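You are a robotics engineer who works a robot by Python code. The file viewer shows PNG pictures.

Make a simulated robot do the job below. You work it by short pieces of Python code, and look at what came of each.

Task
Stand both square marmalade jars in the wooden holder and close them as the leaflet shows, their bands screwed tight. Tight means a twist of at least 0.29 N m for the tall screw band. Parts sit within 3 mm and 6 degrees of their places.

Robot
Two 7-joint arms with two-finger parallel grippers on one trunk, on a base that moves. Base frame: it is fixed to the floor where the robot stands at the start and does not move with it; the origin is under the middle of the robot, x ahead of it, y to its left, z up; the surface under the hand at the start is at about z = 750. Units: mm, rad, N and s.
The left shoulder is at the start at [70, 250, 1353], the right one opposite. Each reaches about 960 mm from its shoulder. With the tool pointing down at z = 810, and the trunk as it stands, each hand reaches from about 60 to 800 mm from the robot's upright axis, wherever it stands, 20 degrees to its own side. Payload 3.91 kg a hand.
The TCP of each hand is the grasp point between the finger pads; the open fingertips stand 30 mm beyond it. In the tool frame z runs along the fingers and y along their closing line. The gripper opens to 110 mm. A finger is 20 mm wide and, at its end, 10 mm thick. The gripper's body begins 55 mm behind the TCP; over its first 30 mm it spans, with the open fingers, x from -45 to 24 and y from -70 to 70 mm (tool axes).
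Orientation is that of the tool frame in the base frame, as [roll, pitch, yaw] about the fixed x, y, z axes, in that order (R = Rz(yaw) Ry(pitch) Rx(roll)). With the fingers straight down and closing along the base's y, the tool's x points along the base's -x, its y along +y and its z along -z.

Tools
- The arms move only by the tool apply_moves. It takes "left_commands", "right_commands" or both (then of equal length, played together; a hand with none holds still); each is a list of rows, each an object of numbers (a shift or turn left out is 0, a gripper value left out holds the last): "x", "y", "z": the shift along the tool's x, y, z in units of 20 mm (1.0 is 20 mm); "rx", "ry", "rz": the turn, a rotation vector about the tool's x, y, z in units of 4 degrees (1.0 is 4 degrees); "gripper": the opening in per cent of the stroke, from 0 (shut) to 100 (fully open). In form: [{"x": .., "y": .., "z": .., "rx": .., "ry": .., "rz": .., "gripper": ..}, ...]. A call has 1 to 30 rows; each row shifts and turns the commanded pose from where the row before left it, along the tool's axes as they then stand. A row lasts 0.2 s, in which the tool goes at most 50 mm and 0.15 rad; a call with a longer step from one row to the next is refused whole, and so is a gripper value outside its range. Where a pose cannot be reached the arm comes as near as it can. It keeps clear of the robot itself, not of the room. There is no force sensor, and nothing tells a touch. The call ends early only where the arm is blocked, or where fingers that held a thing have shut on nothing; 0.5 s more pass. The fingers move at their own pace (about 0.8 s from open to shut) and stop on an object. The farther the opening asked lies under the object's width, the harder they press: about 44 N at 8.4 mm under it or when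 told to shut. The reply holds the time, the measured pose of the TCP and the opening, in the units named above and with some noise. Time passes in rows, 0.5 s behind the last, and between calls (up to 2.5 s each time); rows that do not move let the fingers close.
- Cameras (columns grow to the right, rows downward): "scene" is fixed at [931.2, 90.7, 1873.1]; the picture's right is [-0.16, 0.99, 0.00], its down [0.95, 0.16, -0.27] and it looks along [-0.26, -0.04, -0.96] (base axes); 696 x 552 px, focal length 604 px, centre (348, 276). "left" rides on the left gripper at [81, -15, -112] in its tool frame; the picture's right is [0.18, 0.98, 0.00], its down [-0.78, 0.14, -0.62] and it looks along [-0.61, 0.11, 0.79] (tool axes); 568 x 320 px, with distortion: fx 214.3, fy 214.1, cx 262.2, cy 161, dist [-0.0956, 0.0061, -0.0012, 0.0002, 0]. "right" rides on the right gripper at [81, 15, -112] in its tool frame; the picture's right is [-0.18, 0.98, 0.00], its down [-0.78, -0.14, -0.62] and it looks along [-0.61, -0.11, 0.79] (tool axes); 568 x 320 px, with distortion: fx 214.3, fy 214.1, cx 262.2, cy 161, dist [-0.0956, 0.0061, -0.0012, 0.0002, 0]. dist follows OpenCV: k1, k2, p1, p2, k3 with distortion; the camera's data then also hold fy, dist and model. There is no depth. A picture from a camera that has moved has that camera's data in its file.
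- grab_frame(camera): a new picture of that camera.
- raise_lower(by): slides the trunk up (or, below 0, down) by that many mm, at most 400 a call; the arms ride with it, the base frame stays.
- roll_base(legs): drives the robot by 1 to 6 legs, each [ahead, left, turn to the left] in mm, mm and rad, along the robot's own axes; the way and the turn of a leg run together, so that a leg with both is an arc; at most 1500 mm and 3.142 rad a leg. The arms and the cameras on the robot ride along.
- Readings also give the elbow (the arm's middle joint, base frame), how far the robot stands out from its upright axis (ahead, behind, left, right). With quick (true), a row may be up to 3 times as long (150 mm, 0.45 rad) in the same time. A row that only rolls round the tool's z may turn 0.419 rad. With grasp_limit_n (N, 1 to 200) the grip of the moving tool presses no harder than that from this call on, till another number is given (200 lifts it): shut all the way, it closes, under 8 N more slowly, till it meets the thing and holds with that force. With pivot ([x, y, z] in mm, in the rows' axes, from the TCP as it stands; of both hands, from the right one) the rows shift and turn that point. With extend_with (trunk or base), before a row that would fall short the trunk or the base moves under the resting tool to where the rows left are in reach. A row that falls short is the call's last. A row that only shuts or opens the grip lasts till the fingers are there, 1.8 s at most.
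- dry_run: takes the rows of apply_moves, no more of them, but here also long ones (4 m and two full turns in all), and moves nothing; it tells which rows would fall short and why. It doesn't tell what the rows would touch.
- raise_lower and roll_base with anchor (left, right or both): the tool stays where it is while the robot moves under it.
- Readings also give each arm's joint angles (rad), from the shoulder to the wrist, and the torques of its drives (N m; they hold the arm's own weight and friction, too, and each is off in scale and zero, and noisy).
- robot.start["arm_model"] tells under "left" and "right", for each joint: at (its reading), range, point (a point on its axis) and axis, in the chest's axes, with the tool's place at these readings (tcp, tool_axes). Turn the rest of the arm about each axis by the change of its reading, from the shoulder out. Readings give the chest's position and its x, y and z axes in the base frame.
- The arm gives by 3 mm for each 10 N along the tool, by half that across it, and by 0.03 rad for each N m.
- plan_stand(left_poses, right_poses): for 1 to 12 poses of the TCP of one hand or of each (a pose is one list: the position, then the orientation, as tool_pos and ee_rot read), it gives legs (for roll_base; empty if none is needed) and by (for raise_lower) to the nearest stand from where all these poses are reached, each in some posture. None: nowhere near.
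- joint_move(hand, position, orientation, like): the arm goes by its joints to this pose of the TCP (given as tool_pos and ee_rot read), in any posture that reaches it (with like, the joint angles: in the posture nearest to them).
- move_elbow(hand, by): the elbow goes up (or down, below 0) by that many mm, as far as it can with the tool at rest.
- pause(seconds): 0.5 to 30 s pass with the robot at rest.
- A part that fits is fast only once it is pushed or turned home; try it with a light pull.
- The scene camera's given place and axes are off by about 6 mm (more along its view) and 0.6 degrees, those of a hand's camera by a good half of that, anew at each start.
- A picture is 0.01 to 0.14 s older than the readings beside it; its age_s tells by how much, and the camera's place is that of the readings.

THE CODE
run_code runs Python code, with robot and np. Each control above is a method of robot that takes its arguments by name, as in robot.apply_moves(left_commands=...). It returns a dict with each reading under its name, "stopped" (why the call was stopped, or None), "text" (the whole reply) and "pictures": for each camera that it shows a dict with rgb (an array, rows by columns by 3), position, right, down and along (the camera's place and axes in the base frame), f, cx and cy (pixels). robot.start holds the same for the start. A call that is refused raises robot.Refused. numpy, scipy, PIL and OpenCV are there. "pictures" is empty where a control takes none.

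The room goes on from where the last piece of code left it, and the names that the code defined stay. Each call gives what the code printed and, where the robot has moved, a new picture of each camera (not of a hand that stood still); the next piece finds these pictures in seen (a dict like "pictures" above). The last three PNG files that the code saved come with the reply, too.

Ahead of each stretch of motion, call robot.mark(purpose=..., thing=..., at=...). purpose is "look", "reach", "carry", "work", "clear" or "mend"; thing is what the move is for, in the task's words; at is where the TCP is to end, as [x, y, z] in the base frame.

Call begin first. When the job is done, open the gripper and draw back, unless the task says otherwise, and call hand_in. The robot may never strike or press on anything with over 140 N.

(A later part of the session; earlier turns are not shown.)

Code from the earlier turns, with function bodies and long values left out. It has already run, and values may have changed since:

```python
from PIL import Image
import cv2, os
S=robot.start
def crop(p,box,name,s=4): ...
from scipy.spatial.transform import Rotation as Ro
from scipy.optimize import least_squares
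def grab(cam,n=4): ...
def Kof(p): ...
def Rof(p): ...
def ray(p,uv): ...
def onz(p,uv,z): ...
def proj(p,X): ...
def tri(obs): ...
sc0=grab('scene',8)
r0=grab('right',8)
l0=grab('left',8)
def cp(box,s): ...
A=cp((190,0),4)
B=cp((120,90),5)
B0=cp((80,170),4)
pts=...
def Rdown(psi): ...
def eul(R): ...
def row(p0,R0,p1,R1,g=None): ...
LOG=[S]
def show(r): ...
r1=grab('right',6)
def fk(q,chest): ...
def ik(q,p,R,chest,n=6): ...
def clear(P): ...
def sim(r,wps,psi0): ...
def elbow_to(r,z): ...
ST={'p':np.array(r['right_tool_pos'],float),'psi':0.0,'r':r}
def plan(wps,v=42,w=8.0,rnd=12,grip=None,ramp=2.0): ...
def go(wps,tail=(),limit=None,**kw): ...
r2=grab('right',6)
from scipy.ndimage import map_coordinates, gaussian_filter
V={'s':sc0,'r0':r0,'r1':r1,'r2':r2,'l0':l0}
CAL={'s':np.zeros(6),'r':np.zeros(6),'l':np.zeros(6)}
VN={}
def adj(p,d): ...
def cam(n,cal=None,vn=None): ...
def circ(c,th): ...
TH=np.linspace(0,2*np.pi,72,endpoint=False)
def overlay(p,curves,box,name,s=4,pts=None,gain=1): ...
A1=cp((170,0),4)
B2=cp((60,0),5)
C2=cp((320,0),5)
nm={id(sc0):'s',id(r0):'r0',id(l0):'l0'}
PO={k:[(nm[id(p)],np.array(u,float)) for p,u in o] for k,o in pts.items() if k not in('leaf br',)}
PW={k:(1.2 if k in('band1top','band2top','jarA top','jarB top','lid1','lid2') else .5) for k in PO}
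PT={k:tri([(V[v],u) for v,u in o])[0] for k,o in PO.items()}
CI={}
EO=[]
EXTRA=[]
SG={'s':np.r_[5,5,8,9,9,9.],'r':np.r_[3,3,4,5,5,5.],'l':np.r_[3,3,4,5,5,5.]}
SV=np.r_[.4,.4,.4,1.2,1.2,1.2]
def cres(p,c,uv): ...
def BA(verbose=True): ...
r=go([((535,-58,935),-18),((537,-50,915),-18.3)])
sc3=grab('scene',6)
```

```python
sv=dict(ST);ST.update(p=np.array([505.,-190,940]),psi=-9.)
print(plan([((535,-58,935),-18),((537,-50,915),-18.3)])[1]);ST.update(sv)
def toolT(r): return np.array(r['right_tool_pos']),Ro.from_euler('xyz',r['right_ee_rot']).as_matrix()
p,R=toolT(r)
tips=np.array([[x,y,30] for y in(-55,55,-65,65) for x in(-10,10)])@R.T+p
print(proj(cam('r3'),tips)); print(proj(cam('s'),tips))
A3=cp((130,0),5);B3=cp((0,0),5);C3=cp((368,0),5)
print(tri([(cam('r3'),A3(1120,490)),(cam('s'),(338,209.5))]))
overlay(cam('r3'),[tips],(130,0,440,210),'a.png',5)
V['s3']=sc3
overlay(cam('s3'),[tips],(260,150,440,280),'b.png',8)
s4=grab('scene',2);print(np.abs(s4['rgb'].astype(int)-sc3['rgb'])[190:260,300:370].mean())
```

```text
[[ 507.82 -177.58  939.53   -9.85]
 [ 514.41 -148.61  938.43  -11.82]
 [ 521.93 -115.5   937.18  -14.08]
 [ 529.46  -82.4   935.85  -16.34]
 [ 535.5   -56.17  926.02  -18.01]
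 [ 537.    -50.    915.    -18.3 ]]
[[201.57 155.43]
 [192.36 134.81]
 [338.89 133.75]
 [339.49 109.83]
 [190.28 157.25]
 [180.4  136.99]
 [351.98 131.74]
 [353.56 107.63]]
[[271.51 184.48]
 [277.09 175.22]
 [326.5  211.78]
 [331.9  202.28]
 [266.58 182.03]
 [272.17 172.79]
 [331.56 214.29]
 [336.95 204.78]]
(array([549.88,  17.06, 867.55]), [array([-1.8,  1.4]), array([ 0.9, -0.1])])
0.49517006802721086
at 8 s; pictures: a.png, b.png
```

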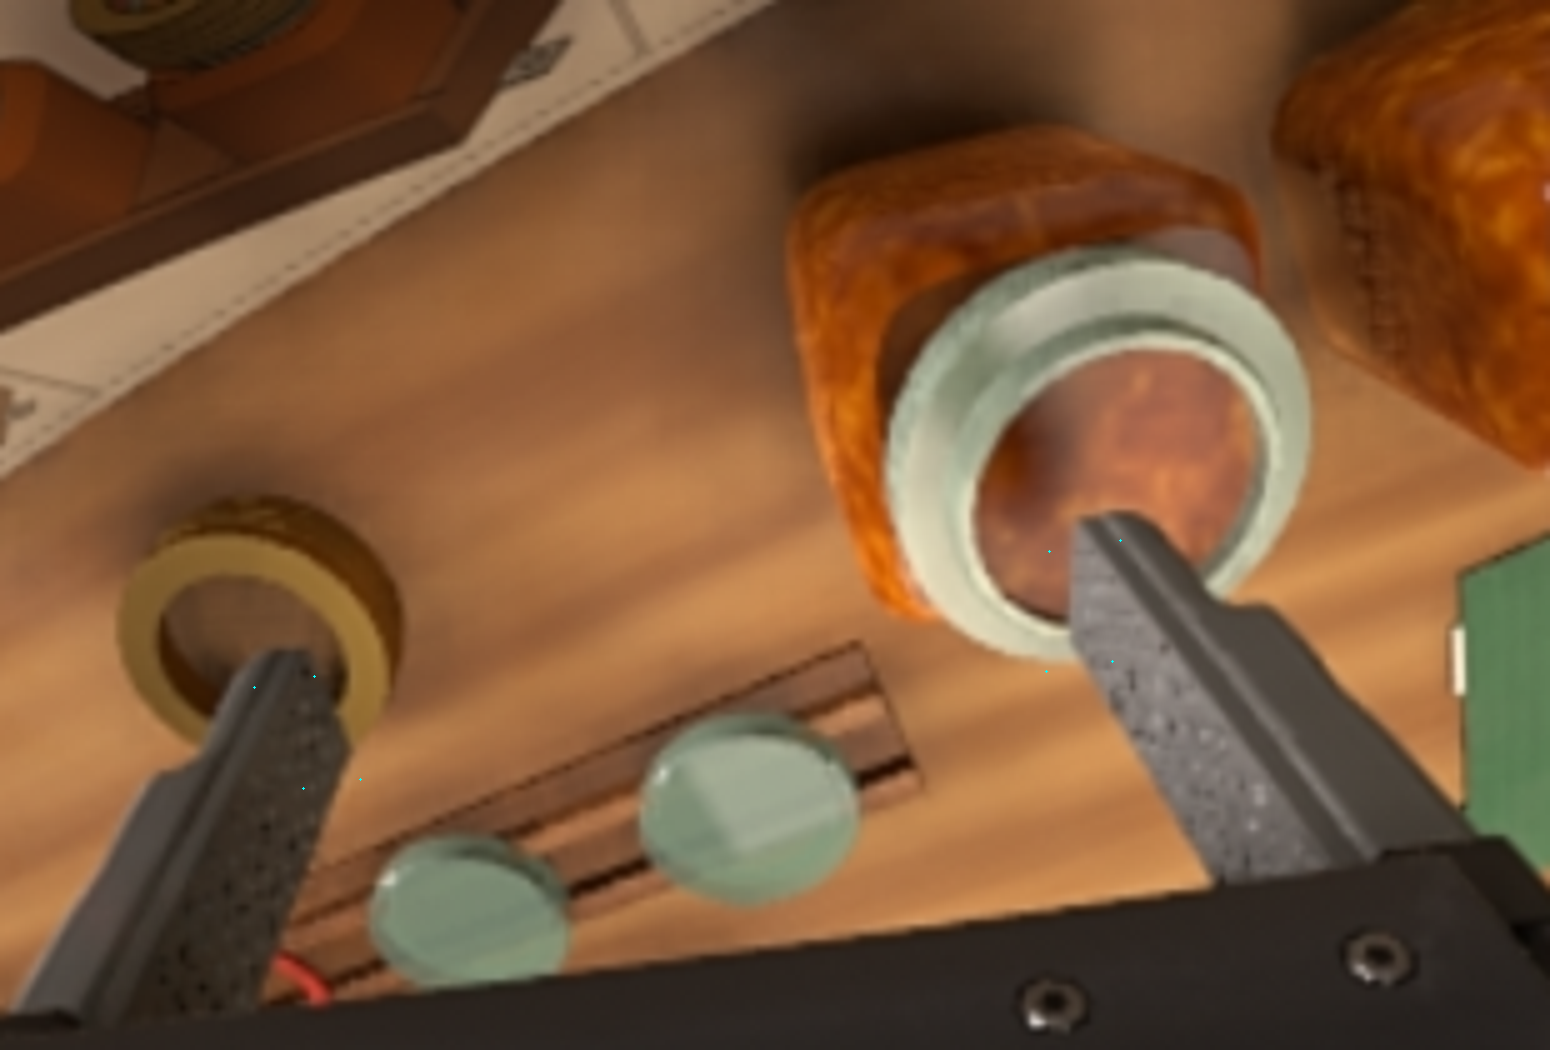

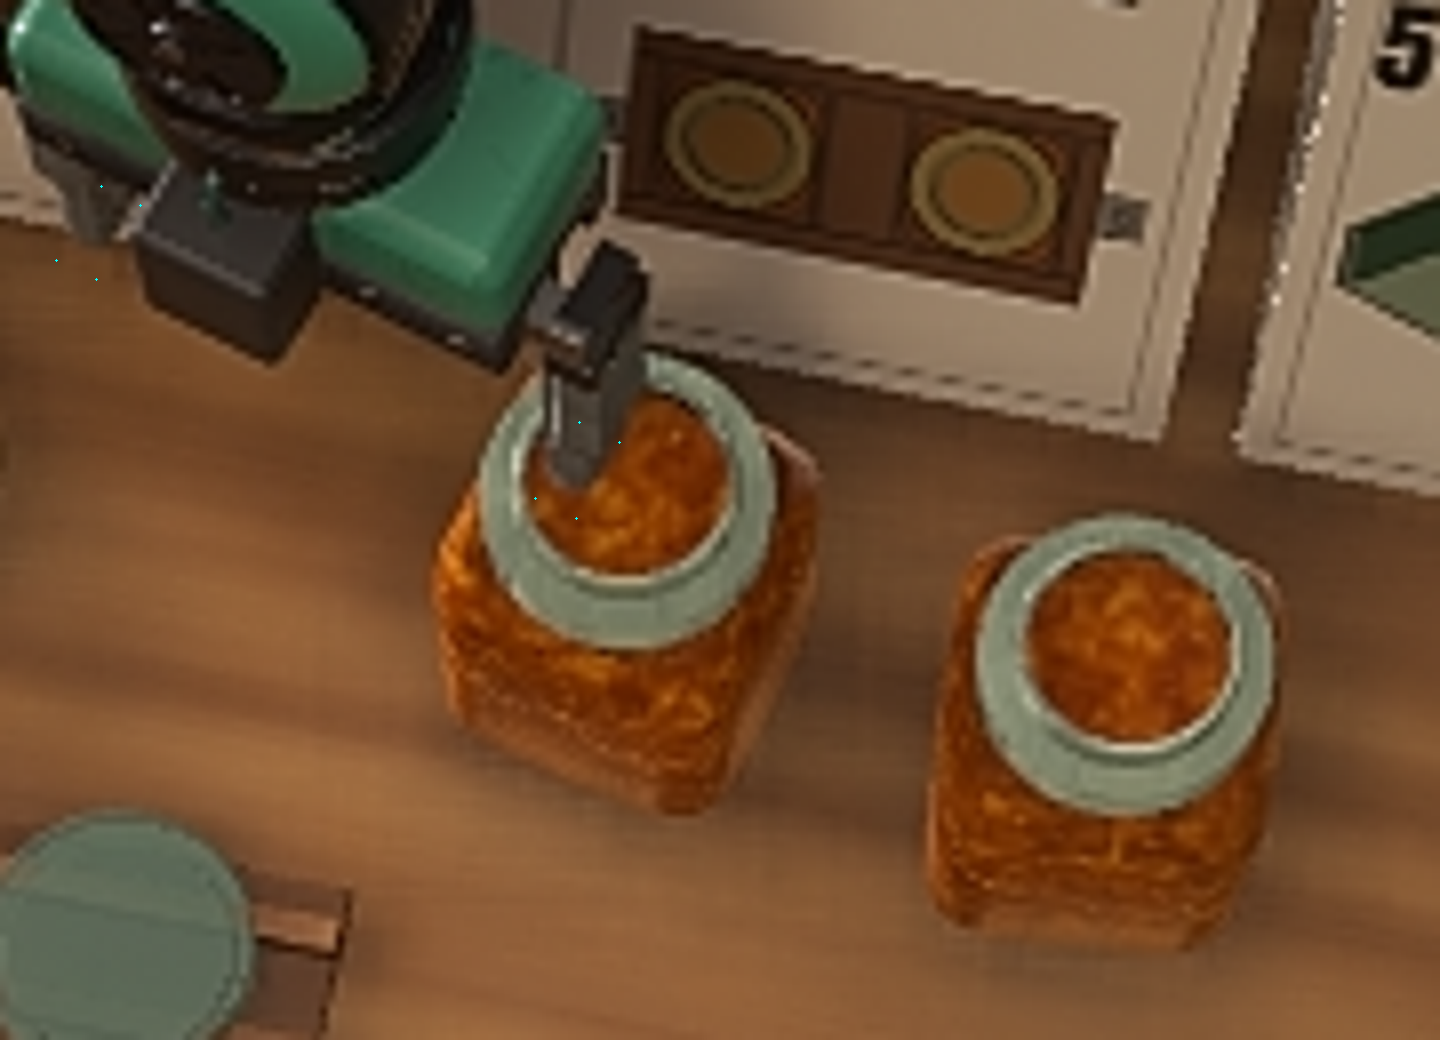

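```python
for k,u in [('arrow1',B3(287,502)),('arrow2',B3(436,426)),('pic c',B3(627,343)),('leaf bl',B3(508,582)),('rack c',A3(860,643)),('card c2',C3(272,575)),('jarB top',C3(651,298)),('lid2',A3(750,815)),('lid1',A3(468,925))]: PO[k].append(('r3',u))
RD={'r0':S,'r1':LOG[1],'r2':LOG[3],'r3':LOG[4]}
BA(False)
def gmask(n):
    h,w=V[n]['rgb'].shape[:2];m=np.zeros((h,w),np.uint8)
    if n[0]=='r':
        cv2.fillPoly(m,[np.array([(60,320),(100,235),(118,200),(400,168),(438,163),(465,205),(510,320)])],1)
        p,R=toolT(RD[n]);o=RD[n]['right_gripper_width']/2
        for sg in(-1,1):
            X=np.array([[x,sg*(o+y),z] for x in(-9,18) for y,z in((-1,32),(13,32),(-1,-55),(24,-55),(22,0))])@R.T+p
            cv2.fillConvexPoly(m,cv2.convexHull(proj(V[n],X).astype(np.int32)),1)
    m[:3]=1;m[-3:]=1;m[:,:3]=1;m[:,-3:]=1
    return m
CH={'lum':(.3,.6,.1),'g':(0,1,0),'b':(0,0,1),'red':(1,-1.6,0),'gr':(-.7,1,0),'r':(1,0,0)}
def search(n,a,nr,ch,sign,rng=2.5,thr=3,ridge=False,usemask=True):
    I=gaussian_filter(V[n]['rgb'].astype(float)@np.array(CH.get(ch,ch) if isinstance(ch,str) else ch),1.2 if ridge else .6)
    m=gmask(n) if usemask else np.zeros(I.shape,np.uint8)
    t=np.arange(-rng-.1,rng+.15,.1);out=[]
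    for u,d in zip(a,nr):
        P=u+t[:,None]*d;Pi=np.round(P).astype(int)
        if Pi.min()<0 or Pi[:,0].max()>=I.shape[1] or Pi[:,1].max()>=I.shape[0] or m[Pi[:,1],Pi[:,0]].any():continue
        out.append(P)
    if not out:return np.zeros((0,2))
    out=np.array(out);val=map_coordinates(I,[out[...,1],out[...,0]],order=3)
    g=val-val.min(1)[:,None] if ridge else np.gradient(val,.1,axis=1)
    g=abs(g) if sign==0 else g*sign
    i=g.argmax(1);ok=(i>1)&(i<len(t)-2)&(g.max(1)>thr)
    return out[np.arange(len(i)),i][ok]
def cedge(n,c,ch,sign,th=TH,**kw):
    p=cam(n);a=proj(p,circ(c,th));t=proj(p,circ(c,th+.01))-a;nr=np.c_[t[:,1],-t[:,0]];nr/=np.linalg.norm(nr,axis=1)[:,None]
    nr*=np.sign(((a-proj(p,c[:3]))*nr).sum(1))[:,None]
    return search(n,a,nr,ch,sign,**kw)
def sheet(items,name,size=380,cols=4):
    ims=[]
    for n,c,uv in items:
        p=cam(n);a=proj(p,circ(c,TH));m=(a.max(0)+a.min(0))/2;h=int((a.max(0)-a.min(0)).max()*.8)+4
        box=(int(m[0])-h,int(m[1])-h,int(m[0])+h,int(m[1])+h)
        im=overlay(p,[circ(c,TH)],box,None,max(2,round(size/2/h)),pts=uv if uv is not None and len(uv) else None)
        im=cv2.resize(im,(size,size),interpolation=cv2.INTER_AREA);cv2.putText(im,n,(4,16),0,.6,(255,255,255));ims.append(im)
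    while len(ims)%cols:ims.append(ims[0]*0)
    Image.fromarray(np.vstack([np.hstack(ims[i:i+cols]) for i in range(0,len(ims),cols)])).save(name)
CI.update(b1=np.r_[PT['band1top'],24.],b2=np.r_[PT['band2top'],24.],jA0=np.r_[PT['jarA top'],22.],jB0=np.r_[PT['jarB top'],22.],jA1=np.r_[549,17.5,867,22.],g1=np.r_[PT['ring1'],29.5],g2=np.r_[PT['ring2'],29.5])
ES=[(n,'b1','g',1,{}) for n in('s','r0','r1','r2','r3')]+[(n,'b2','g',1,{}) for n in('s','r0','r1','r2')]+[(n,'jA0','b',1,{}) for n in('s','r0','r1','r2')]+[(n,'jB0','b',1,{}) for n in('s','r0','r3')]+[(n,'jA1','b',1,{'rng':4}) for n in('s3','r3')]+[(n,k,'red',1,{'ridge':True}) for k in('g1','g2') for n in('s','r0','r1','r2')]
def redo(): 
    EO[:]=[e for e in [(n,k,cedge(n,CI[k],ch,sg,**kw),1.0) for n,k,ch,sg,kw in ES] if len(e[2])>5]
redo()
for k in('band1top','band2top','jarA top','jarB top','ring1','ring2'): PO.pop(k);PT.pop(k)
BA(False);redo();BA()
sheet([(n,CI[k],uv) for n,k,uv,s in EO[:18]],'a.png',300,6)
print([(n,k,len(uv),round(float(np.std(cres(cam(n),CI[k],uv))),2)) for n,k,uv,s in EO])
```

```text
rms 0.5058399312190858
rms 0.4459959889310932
s [ 0.31  0.18 -1.67 17.08 -4.23  6.23] +- [3.5 3.6 4.6 3.1 3.2 2.8]
r [-2.78  0.73  6.95  7.37  1.45 -6.71] +- [2.4 2.4 3.6 3.  2.2 2.8]
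l [ 0.86  3.44  0.06  3.82 -1.41  4.7 ] +- [2.7 2.9 3.4 4.9 3.9 4.7]
r1 [ 0.02  0.02  0.73  0.72  0.37 -0.41] +- [0.3 0.3 0.4 1.  0.9 0.9]
r0 [ 0.01  0.24 -0.54  0.23 -0.81 -0.03] +- [0.3 0.4 0.4 1.  0.9 0.8]
r2 [ 0.35 -0.7  -0.02 -0.6  -0.89  0.33] +- [0.3 0.4 0.3 1.  1.  0.9]
s [-0. -0. -0.  0.  0.  0.] +- [0. 0. 0. 0. 0. 0.]
l0 [ 0.02  0.05  0.    0.21 -0.08  0.25] +- [0.4 0.4 0.4 1.2 1.2 1.2]
r3 [-0.45  0.31 -0.02  0.01  1.58 -0.21] +- [0.4 0.4 0.4 1.1 1.2 1. ]
s3 [ 0.  0.  0.  0. -0. -0.] +- [0. 0. 0. 0. 0. 0.]
lid1 [ 652.96 -191.54  768.02] +- [2.9 2.4 4.1]
lid2 [655.93 -91.07 769.13] +- [2.8 2.7 4.2]
leaf bl [ 467.14 -283.24  751.89] +- [2.8 2.4 3.5]
card c [832.65 120.73 750.02] +- [2.6 2.3 3.6]
card c2 [692.23 124.38 749.01] +- [2.6 2.3 3.5]
holder c [ 723.78 -357.59  782.24] +- [2.5 2.2 3.8]
screwR [ 774.82 -375.33  751.47] +- [2.5 2.3 4. ]
screwL [ 785.62 -118.83  750.51] +- [2.5 2.2 4.3]
holder cfl [ 839.04 -131.6   784.9 ] +- [2.4 2.2 4.3]
holder cnl [ 730.91 -128.17  782.38] +- [2.5 2.3 4.1]
arrow1 [ 428.01 -241.26  822.6 ] +- [2.8 2.4 3.4]
arrow2 [ 435.92 -206.31  811.19] +- [2.8 2.4 3.4]
rack c [629.07 -40.74 749.63] +- [2.6 2.3 3.5]
pic c [ 445.81 -165.82  798.11] +- [2.8 2.5 3.4]
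b1 [ 540.81 -182.52  773.26   25.43] +- [2.6 2.3 3.3 0.1]
b2 [ 406.34 -369.83  773.25   25.54] +- [2.9 2.5 3.5 0.1]
jA0 [543.18 -51.04 864.62  22.26] +- [2.6 2.3 3.3 0.1]
jB0 [575.73 130.54 865.31  22.48] +- [2.6 2.4 3.4 0.1]
jA1 [555.95  15.01 865.79  22.71] +- [2.6 2.3 3.4 0.2]
g1 [ 647.02 -390.79  764.11   29.45] +- [2.5 2.1 3.4 0.2]
g2 [ 650.47 -290.88  764.35   29.48] +- [2.4 2.1 3.4 0.2]
rms 0.3709091327488344
[('s', 'b1', 72, 0.11), ('r0', 'b1', 57, 0.13), ('r1', 'b1', 34, 0.12), ('r2', 'b1', 72, 0.19), ('r3', 'b1', 43, 0.17), ('s', 'b2', 72, 0.12), ('r0', 'b2', 55, 0.13), ('r1', 'b2', 58, 0.15), ('r2', 'b2', 72, 0.12), ('s', 'jA0', 72, 0.16), ('r0', 'jA0', 64, 0.83), ('r1', 'jA0', 70, 0.23), ('r2', 'jA0', 60, 0.59), ('s', 'jB0', 72, 0.2), ('r0', 'jB0', 72, 0.57), ('r3', 'jB0', 72, 0.16), ('s3', 'jA1', 70, 0.73), ('r3', 'jA1', 47, 0.19), ('s', 'g1', 72, 0.07), ('r0', 'g1', 72, 0.11), ('r1', 'g1', 44, 0.17), ('r2', 'g1', 17, 0.09), ('s', 'g2', 72, 0.1), ('r0', 'g2', 72, 0.14), ('r1', 'g2', 45, 0.13), ('r2', 'g2', 64, 0.12)]
at 8 s; pictures: a.png
```

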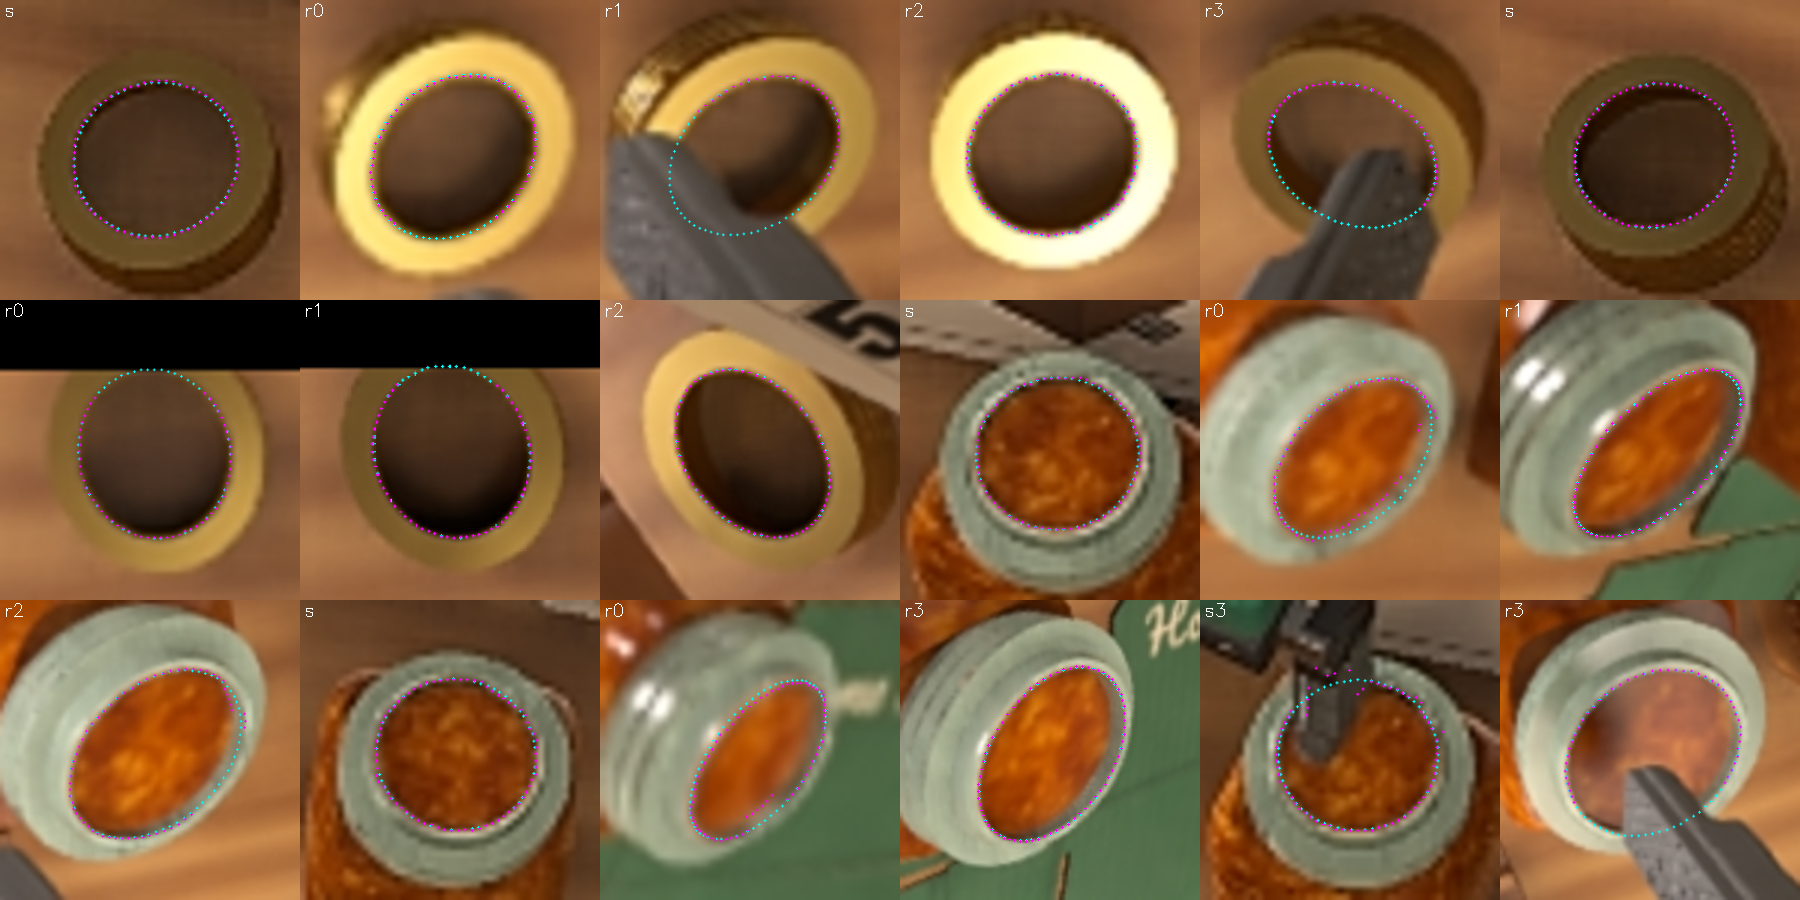

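```python
p3,R3=toolT(RD['r3'])
TIPUV=np.array([A3(350,747),A3(305,650),A3(1069,634),A3(1077,516)])
PT['tip']=np.array([10.,55,30])
def tipres(cal,cs,pt,ci):
    w,o,z=pt['tip'];X=np.array([[x,y,z] for y in(-o,o) for x in(-w,w)])@R3.T+p3
    return np.r_[(proj(adj(V['r3'],cal['r']),X)-TIPUV).ravel()/1.2,(w-10)/2,(o-54.9)/.5,(z-30)/1]
EXTRA[:]=[tipres]
ES=[e for e in ES if (e[0],e[1]) not in(('r0','jA0'),('r2','jA0'),('r0','jB0'))]
ES=[(n,k,c,s,({'rng':1.5,'th':TH[np.cos(TH-.3)>-.6]} if n=='s3' else kw)) for n,k,c,s,kw in ES]
redo();BA();print(tipres(CAL,None,PT,CI))
def sq(c,z,w,yaw,rc=0,n=20):
    wx,wy=(w,w) if np.isscalar(w) else w
    o=[]
    for i in range(4):
        a,b=(wx,wy) if i%2==0 else (wy,wx)
        s=np.c_[np.full(n,a/2),np.linspace(-b/2+rc,b/2-rc,n)];t=np.linspace(0,np.pi/2,6)
        s=np.r_[s,np.c_[a/2-rc+rc*np.cos(t),b/2-rc+rc*np.sin(t)]]
        an=np.radians(yaw)+i*np.pi/2;o.append(s@np.array([[np.cos(an),np.sin(an)],[-np.sin(an),np.cos(an)]]))
    o=np.vstack(o)+np.array(c[:2]);return np.c_[o,np.full(len(o),z)]
Bs=cp((260,150),8)
for a,b in [((480,738),(655,810)),((728,780),(800,620)),((975,930),(1185,950))]:
    q=onz(cam('s3'),[Bs(*a),Bs(*b)],752); d=q[1]-q[0]; print(q,np.degrees(np.arctan2(d[1],d[0])))
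for k,u in dict(p1a=(207,463),p1b=(374,497),p1c=(329,665),p1d=(157,627),p2a=(453,513),p2b=(626,549),p2c=(586,717),p2d=(411,680)).items(): print(k,onz(cam('s'),B0(*u),783))
cv=[sq(CI['jA1'],z,74,-13,9) for z in(752,825)]+[sq(CI['jB0'],z,74,3.6,9) for z in(752,825)]
overlay(cam('r3'),cv,(260,0,568,180),'a.png',5);overlay(cam('s3'),cv,(290,180,440,280),'b.png',10)
crop(sc0,(100,270,265,370),'c.png',10)
```

```text
s [ 0.2   1.97 -0.94 16.08 -2.7   6.6 ] +- [3.5 3.5 3.5 3.1 3.2 2.2]
r [-4.41  1.82  8.36  6.49  1.06 -5.67] +- [0.6 0.9 1.8 3.  2.  2.2]
l [ 0.31  3.32 -0.07  3.61 -1.23  5.31] +- [2.5 2.7 3.3 4.7 3.7 4.6]
r1 [-0.13  0.09  0.38  0.66  0.23 -0.57] +- [0.3 0.3 0.4 1.  0.9 0.9]
r0 [ 0.05  0.08 -0.32  0.34 -0.57  0.44] +- [0.4 0.4 0.4 1.  0.9 1. ]
r2 [ 0.44 -0.38 -0.16 -1.08 -0.79 -0.33] +- [0.4 0.4 0.3 1.1 1.  0.9]
s [-0. -0. -0.  0.  0.  0.] +- [0. 0. 0. 0. 0. 0.]
l0 [ 0.01  0.05 -0.    0.2  -0.07  0.27] +- [0.4 0.4 0.4 1.2 1.2 1.2]
r3 [-0.37  0.17  0.14  0.25  1.2   0.22] +- [0.4 0.4 0.4 1.1 1.2 1. ]
s3 [ 0.  0.  0.  0. -0. -0.] +- [0. 0. 0. 0. 0. 0.]
lid1 [ 653.84 -193.38  767.36] +- [1.9 1.4 2.9]
lid2 [656.66 -92.92 768.4 ] +- [1.9 1.7 3.2]
leaf bl [ 468.1  -285.22  751.48] +- [1.1 0.8 2. ]
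card c [833.28 119.08 749.31] +- [1.6 1.4 2.3]
card c2 [692.9  122.73 748.18] +- [1.4 1.2 2.1]
holder c [ 724.73 -359.36  781.52] +- [1.5 1.2 2.5]
screwR [ 775.78 -377.13  750.69] +- [1.6 1.6 2.8]
screwL [ 786.48 -120.47  750.05] +- [1.5 1.4 3.3]
holder cfl [ 839.93 -133.11  784.57] +- [1.6 1.4 3.3]
holder cnl [ 731.76 -129.84  781.94] +- [1.5 1.3 3.2]
arrow1 [ 429.01 -243.25  822.22] +- [1.  0.7 1.8]
arrow2 [ 436.87 -208.28  810.84] +- [1.  0.7 1.8]
rack c [629.71 -42.58 748.99] +- [1.2 0.9 2. ]
pic c [ 446.71 -167.79  797.79] +- [1.  0.8 1.8]
tip [ 9.16 55.02 30.02] +- [0.5 0.5 1. ]
b1 [ 541.71 -184.44  772.82   25.45] +- [1.  0.7 1.7 0.1]
b2 [ 407.36 -371.85  773.01   25.54] +- [1.2 0.8 1.9 0.1]
jA0 [544.1  -52.48 864.19  22.36] +- [1.  0.8 1.8 0.1]
jB0 [576.44 128.94 864.12  22.62] +- [1.1 1.  1.9 0.1]
jA1 [556.75  13.12 864.58  22.72] +- [1.  0.7 1.9 0.1]
g1 [ 647.99 -392.58  763.68   29.44] +- [1.2 0.8 1.9 0.2]
g2 [ 651.39 -292.68  763.87   29.46] +- [1.1 0.7 1.8 0.1]
rms 0.23958411189507733
[-0.04  0.18  0.08 -0.39  0.14  0.12 -0.38  0.33 -0.42  0.23  0.02]
[[586.88 -18.97 752.  ]
 [597.73  26.13 752.  ]] 76.4711959082469
[[587.24  42.32 752.  ]
 [543.81  52.88 752.  ]] 166.32551639076522
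[[614.49 107.29 752.  ]
 [610.9  157.92 752.  ]] 94.055973856891
p1a [ 738.7  -345.05  783.  ]
p1b [ 741.42 -264.9   783.  ]
p1c [ 821.04 -266.31  783.  ]
p1d [ 817.23 -347.77  783.  ]
p2a [ 742.66 -227.18  783.  ]
p2b [ 745.8  -144.89  783.  ]
p2c [ 824.57 -146.18  783.  ]
p2d [ 821.46 -228.02  783.  ]
at 8 s; pictures: a.png, b.png, c.png
```

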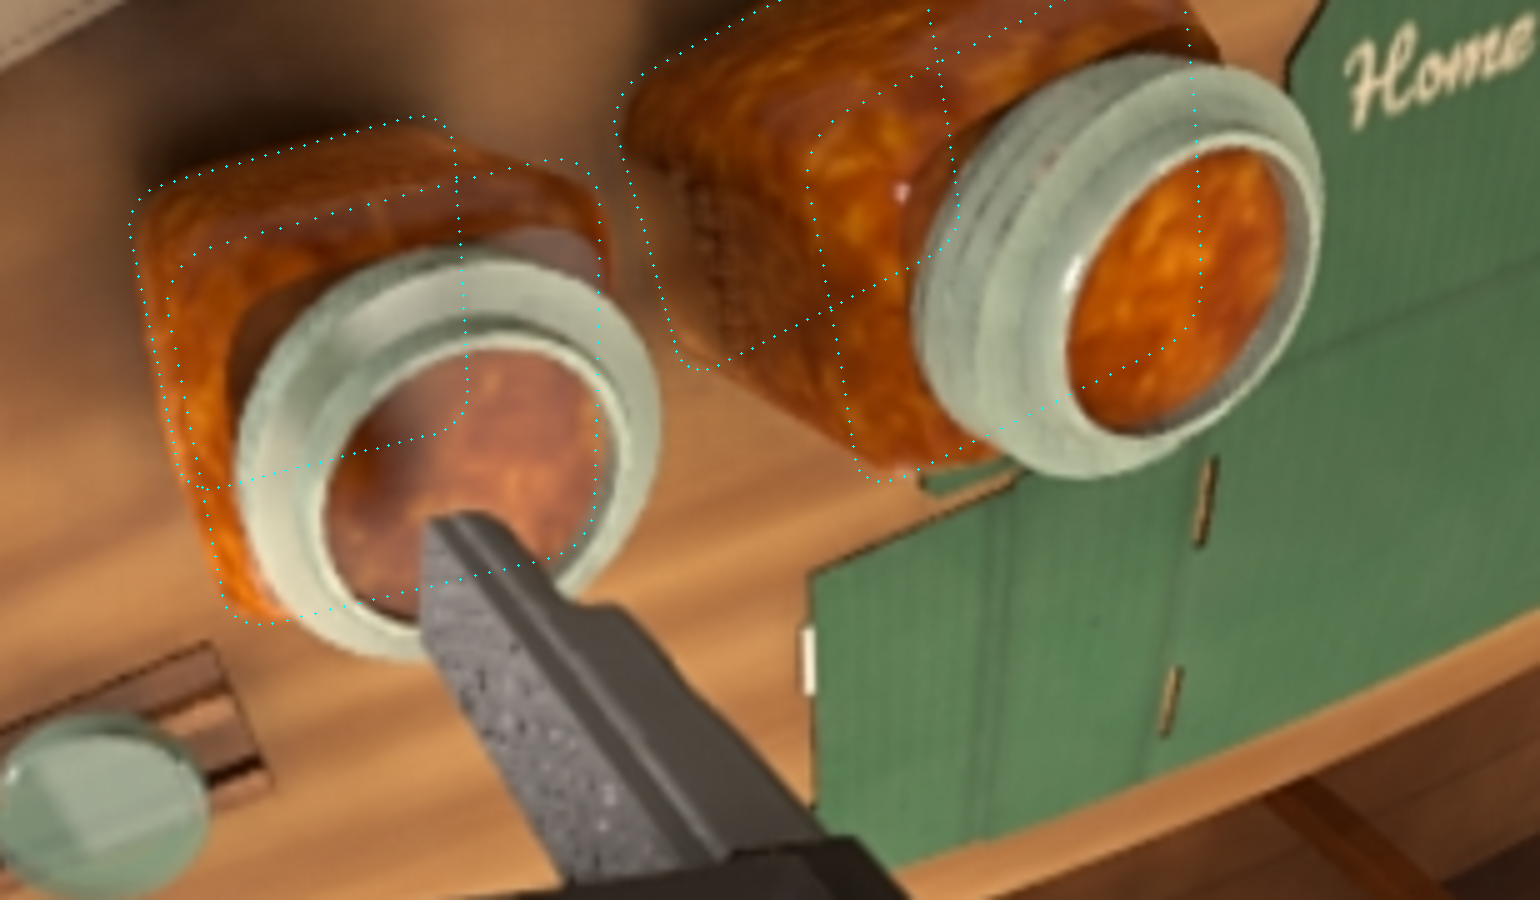

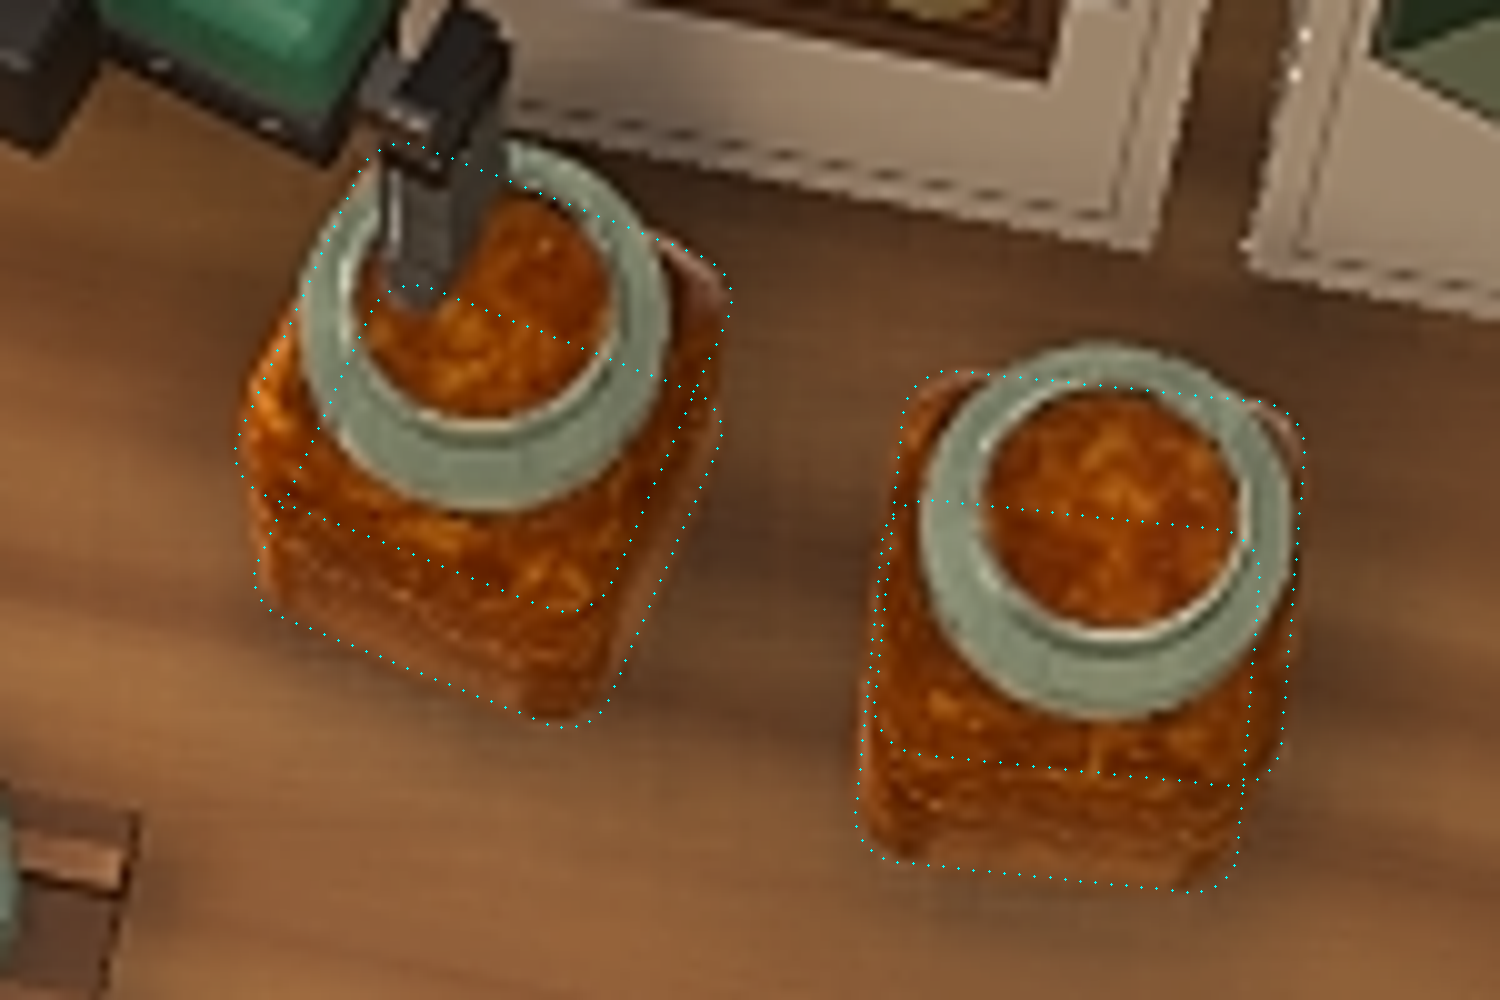

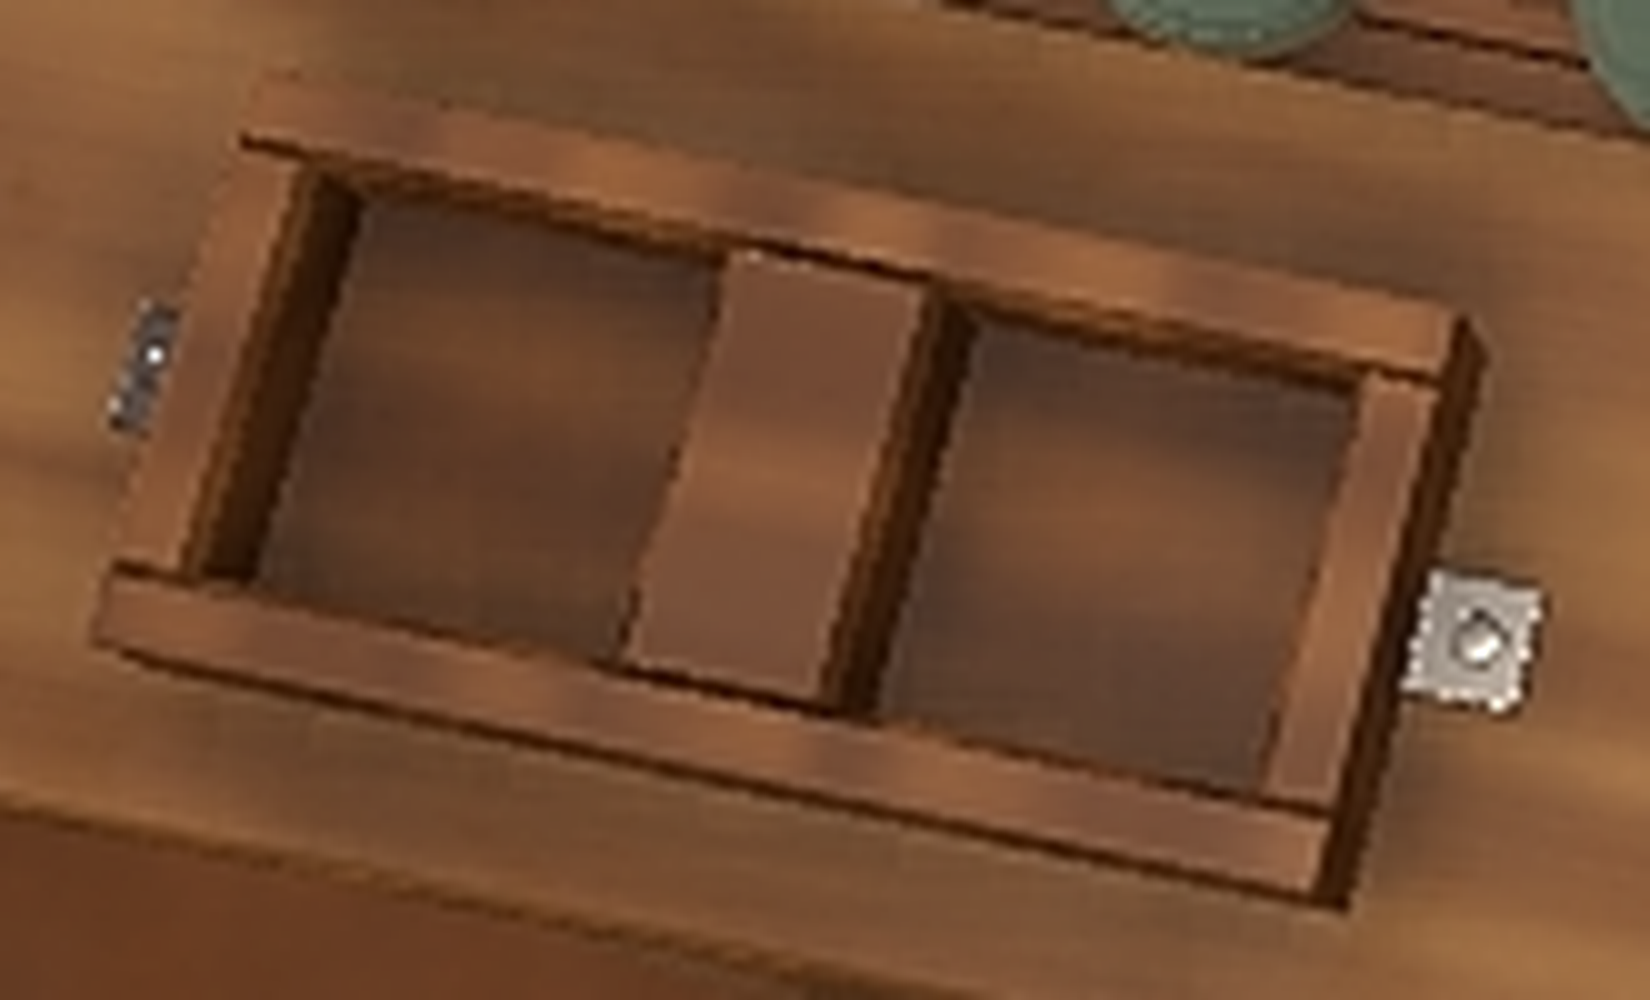

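```python
def snap(n,k=5,scene=True):
    V['r'+n]=grab('right',k);RD['r'+n]=ST['r']
    if scene: V['s'+n]=grab('scene',k)
def fitc(obs,c0,free=(0,1),it=(4,2,1.5)):
    c=np.array(c0,float);free=list(free)
    for rg in it:
        E=[(n,cedge(n,c,ch,sg,**{**kw,'rng':rg})) for n,ch,sg,kw in obs];E=[e for e in E if len(e[1])>2]
        def f(x):
            d=c.copy();d[free]=x;return np.concatenate([cres(cam(n),d,uv) for n,uv in E])
        s=least_squares(f,c[free],loss='cauchy',f_scale=.4);c[free]=s.x
    print('fit',c,'n',[len(e[1]) for e in E],'med res',np.median(abs(s.fun)).round(2));return c,[(n,c,uv) for n,uv in E]
robot.mark(purpose='reach',thing='first marmalade jar',at=[556.7,13.1,821])
r=go([((555,8,912),-14),((556.7,13.1,903),-13.5)],grip={0:94},rnd=5,v=35)
snap('4');c,it=fitc([('r4','b',1,{})],CI['jA1']);sheet(it,'a.png',600,1)
```

```text
4 rows; cmd [556.7  13.1 903. ] -13.5
t 9.3 stop None pos [557.2, 12.9, 902.5] rot [-3.141, -0.003, 2.91] w 93.9
 q [1.485, 0.258, -1.815, 1.599, -1.663, 1.306, -1.546] tau [26.98, -0.71, 10.83, 0.15, 0.0, -0.14, -0.02] elbow [461.2, -333.3, 1193.0] chest [5.0, 3.1, 1231.1]
fit [554.89  13.64 864.58  22.72] n [72] med res 0.1
at 9 s; pictures: scene, right, a.png
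```

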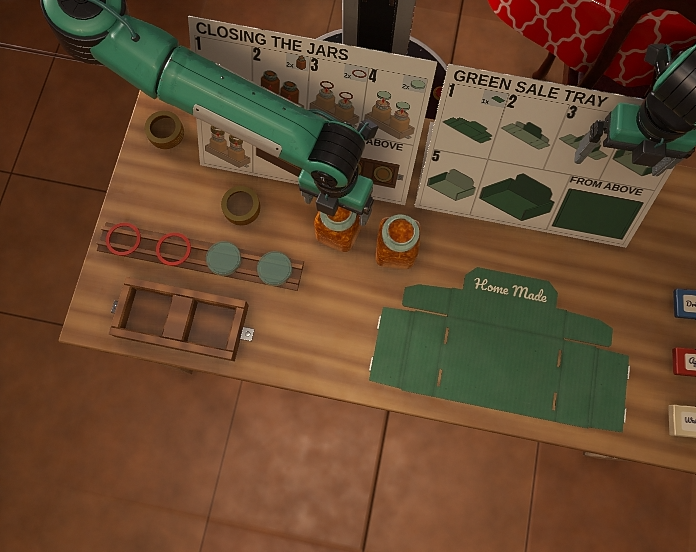

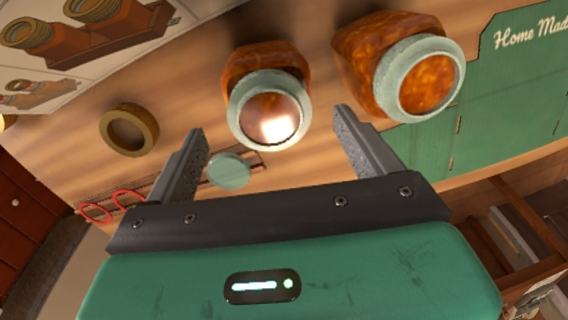

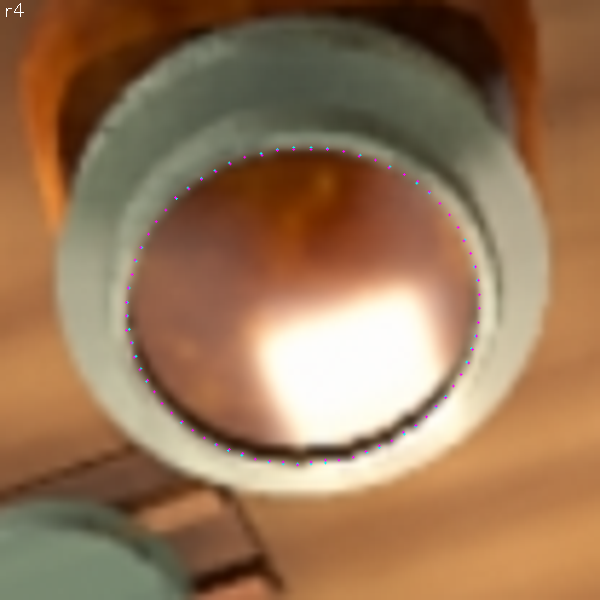

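```python
for n in RD:
    p,R=toolT(RD[n]);print(n,R.T@(V[n]['position']-p),1000*Ro.from_matrix(Rof(V[n])@R@(Rof(V['r0'])@toolT(S)[1]).T).as_rotvec(),V[n]['age_s'], fk(RD[n]['right_joint angles'],RD[n]['chest position'])[0]-p)
print(r['pictures'].keys(),[r['pictures'][k]['position'] for k in r['pictures']],seen['right']['position'],V['r4']['position'])
ES+=[('r4','b1','g',1,{}),('r4','jA1','b',1,{'rng':3.5}),('r4','jB0','b',1,{}),('r4','g1','red',1,{'ridge':True})]
redo();BA(False);redo();BA()
sheet([(n,CI[k],uv) for n,k,uv,s in EO[-4:]],'a.png',380,4)
```

```text
r0 [  80.31   14.21 -110.63] [0. 0. 0.] 0.046 [-0.99 -0.3   3.18]
r1 [  81.21   15.51 -111.03] [-0.96  0.04  2.33] 0.049 [-1.3   0.5   1.13]
r2 [  81.36   14.16 -111.7 ] [-0.73 -1.84  2.43] 0.048 [-3.26  0.7   2.84]
r3 [  81.65   16.56 -111.29] [-0.39  2.95  2.57] 0.038 [-2.96  1.46  2.73]
r4 [  82.9    14.16 -111.26] [-2.06 -0.08  0.34] 0.043 [-2.36  2.07  4.21]
dict_keys([]) [] [ 480.1   45.7 1014. ] [ 480.1   45.7 1014. ]
rms 0.2426082210617836
s [ 0.2   0.9  -1.81 16.32 -3.38  9.97] +- [3.3 3.4 3.1 3.  3.  2. ]
r [-4.8   1.88  8.5   6.38 -1.12 -3.45] +- [0.6 0.9 1.8 2.8 1.8 1.8]
l [ 0.42  2.82  0.12  2.91 -1.97  5.63] +- [2.5 2.6 3.3 4.5 3.7 4.7]
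r1 [-0.11  0.13  0.44  0.81  0.26 -0.5 ] +- [0.3 0.3 0.4 1.1 0.9 0.9]
r0 [ 0.04  0.12 -0.28  0.53 -0.55  0.54] +- [0.4 0.4 0.4 1.  0.9 1. ]
r2 [ 0.45 -0.53 -0.31 -1.42 -0.86 -0.28] +- [0.3 0.4 0.3 1.1 0.9 0.9]
s [-0.  0. -0.  0.  0.  0.] +- [0. 0. 0. 0. 0. 0.]
l0 [ 0.01  0.05  0.    0.16 -0.11  0.28] +- [0.4 0.4 0.4 1.2 1.2 1.2]
r3 [-0.68 -0.19 -0.38 -0.57  0.58  0.27] +- [0.4 0.3 0.3 1.1 1.  0.9]
s3 [ 0. -0. -0. -0. -0. -0.] +- [0. 0. 0. 0. 0. 0.]
r4 [ 0.11  0.43  0.78  0.81  0.49 -0.1 ] +- [0.4 0.4 0.4 1.1 1.  0.9]
lid1 [ 653.69 -192.87  767.15] +- [1.8 1.4 2.9]
lid2 [656.25 -92.39 767.97] +- [1.9 1.7 3.2]
leaf bl [ 468.19 -285.3   751.31] +- [1.1 0.8 2. ]
card c [832.3  120.37 749.16] +- [1.5 1.2 2.2]
card c2 [691.84 123.61 748.04] +- [1.3 1.  2.1]
holder c [ 725.2 -358.7  781.3] +- [1.4 1.2 2.5]
screwR [ 776.34 -376.29  750.42] +- [1.5 1.5 2.8]
screwL [ 786.1  -119.64  749.34] +- [1.4 1.3 3.2]
holder cfl [ 839.64 -132.23  783.76] +- [1.5 1.4 3.3]
holder cnl [ 731.4  -129.19  781.22] +- [1.4 1.3 3.1]
arrow1 [ 428.97 -243.49  822.15] +- [1.  0.7 1.8]
arrow2 [ 436.71 -208.49  810.79] +- [1.  0.7 1.8]
rack c [629.05 -42.08 748.88] +- [1.2 0.8 2. ]
pic c [ 446.41 -167.97  797.77] +- [1.  0.7 1.8]
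tip [ 9.15 54.98 29.99] +- [0.5 0.5 1. ]
b1 [ 541.46 -184.29  772.75   25.45] +- [1.  0.6 1.7 0.1]
b2 [ 407.72 -372.16  772.84   25.55] +- [1.1 0.7 1.9 0.1]
jA0 [543.41 -52.39 864.21  22.38] +- [1.  0.7 1.8 0.1]
jB0 [575.23 129.32 864.24  22.69] +- [1.  0.8 1.8 0.1]
jA1 [555.73  13.24 864.56  22.67] +- [1.  0.6 1.8 0.1]
g1 [ 648.58 -392.13  763.49   29.44] +- [1.2 0.7 1.8 0.2]
g2 [ 651.58 -292.21  763.67   29.47] +- [1.1 0.7 1.8 0.1]
rms 0.23966514997102079
at 9 s; pictures: a.png
```

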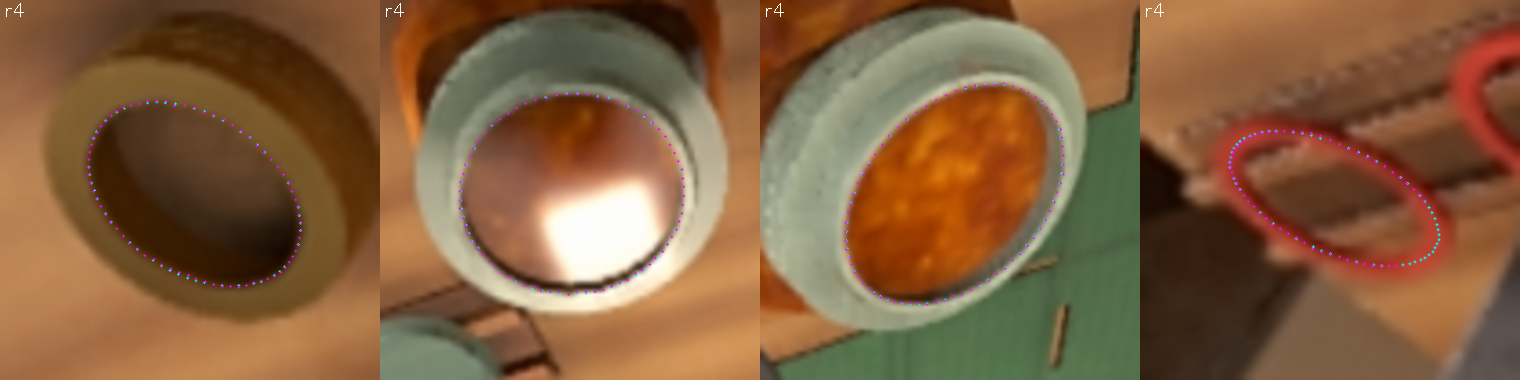

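```python
RAW={}
def remount():
    global CT
    for n in RD: RAW.setdefault(n,dict(V[n]))
    T={n:toolT(RD[n]) for n in RD}
    off=np.mean([T[n][1].T@(RAW[n]['position']-T[n][0]) for n in RD],0);off=np.clip(off,np.r_[81,15,-112]-.35,np.r_[81,15,-112]+.35)
    M=Ro.from_matrix([Rof(RAW[n])@T[n][1] for n in RD]).mean().as_matrix()
    CT=dict(RAW['r0']);CT['position']=off;CT['right'],CT['down'],CT['along']=M
    for n in RD:
        p,R=T[n];V[n]=dict(RAW[n]);V[n]['position']=(RAW[n]['position']+p+R@off)/2
        V[n]['right'],V[n]['down'],V[n]['along']=Ro.from_matrix([Rof(RAW[n]),M@R.T]).mean().as_matrix()
def snap(n,k=5,scene=True):
    V['r'+n]=grab('right',k);RD['r'+n]=ST['r'];RAW.pop('r'+n,None);remount()
    if scene: V['s'+n]=grab('scene',k)
def tool(n):
    c=cam(n);t=adj(CT,CAL['r']);R=Rof(c).T@Rof(t);return c['position']-R@t['position'],R
def tipres(cal,cs,pt,ci):
    w,o,z=pt['tip'];X=np.array([[x,y,z] for y in(-o,o) for x in(-w,w)])
    return np.r_[(proj(adj(CT,cal['r']),X)-TIPUV).ravel()/1.2,(w-10)/2,(o-54.9)/.5,(z-30)/1]
remount();EXTRA[:]=[tipres];SV=np.r_[.55,.55,.55,1.2,1.2,1.2]
ES=[e for e in ES if (e[0],e[1])!=('r4','g1')];redo();BA(False);print(CAL,CI,adj(CT,CAL['r'])['position'],tool('r4')[0])
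c=CI['jA1']
robot.mark(purpose='reach',thing='first marmalade jar',at=[c[0],c[1],821])
r=go([((c[0],c[1],821),-13.5)],v=28,tail=[{'gripper':0}],limit=32)
snap('5')
```

```text
rms 0.22459960158921813
{'s': array([ 0.45,  0.8 , -2.87, 17.19, -3.78,  7.08]), 'r': array([-3.55,  1.04,  8.18,  7.9 ,  0.46, -5.46]), 'l': array([ 0.92,  3.36,  0.28,  3.73, -1.89,  4.9 ])} {'b1': array([ 541.53, -183.28,  772.76,   25.47]), 'b2': array([ 407.11, -370.98,  772.55,   25.59]), 'jA0': array([543.78, -51.3 , 864.26,  22.41]), 'jB0': array([576.  , 130.47, 863.98,  22.73]), 'jA1': array([556.28,  14.26, 864.18,  22.73]), 'g1': array([ 648.12, -391.62,  763.63,   29.47]), 'g2': array([ 651.45, -291.62,  763.8 ,   29.5 ])} [  76.23   10.38 -105.85] [556.85  12.21 901.81]
6 rows; cmd [556.28  14.26 821.  ] -13.5
t 11.8 stop None pos [555.5, 14.1, 819.5] rot [-3.141, -0.002, 2.91] w 76.1
 q [1.367, 0.22, -1.878, 1.497, -1.758, 1.21, -1.566] tau [26.65, -1.09, 9.67, 0.23, 0.16, 0.43, 0.04] elbow [453.6, -319.4, 1144.1] chest [4.9, 3.5, 1231.1]
at 12 s; pictures: scene, right
```

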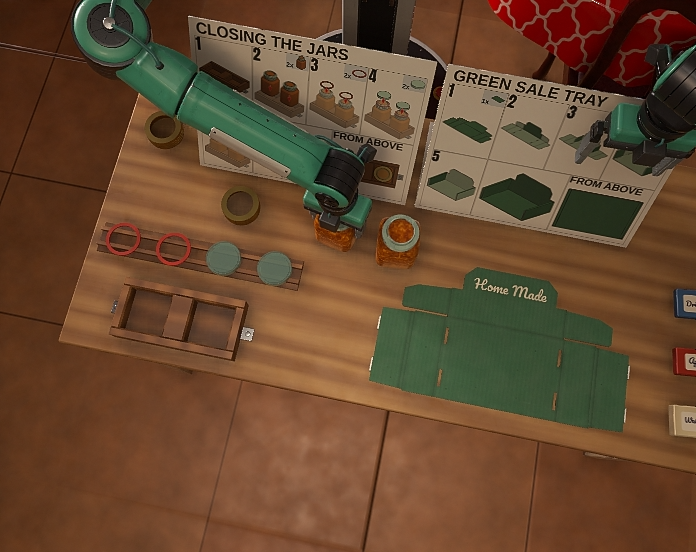

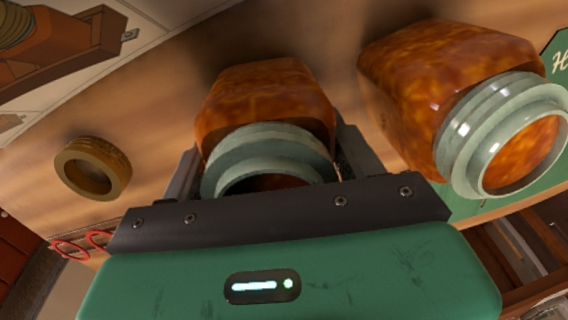

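```python
cv=[sq(CI['jA1'],z,74,-13.5,10) for z in(750,825)]+[sq(CI['jB0'],z,74,3.8,10) for z in(750,825)]+[circ(CI['jA1'],TH),circ(CI['jB0'],TH)]
overlay(cam('r5'),cv,(160,30,410,215),'a.png',6,gain=1.5)
overlay(cam('r5'),cv,(340,0,568,215),'b.png',5,gain=1.3)
overlay(cam('s5'),cv,(290,180,440,280),'c.png',8,gain=1.3)
```

```text
at 12 s; pictures: a.png, b.png, c.png
```

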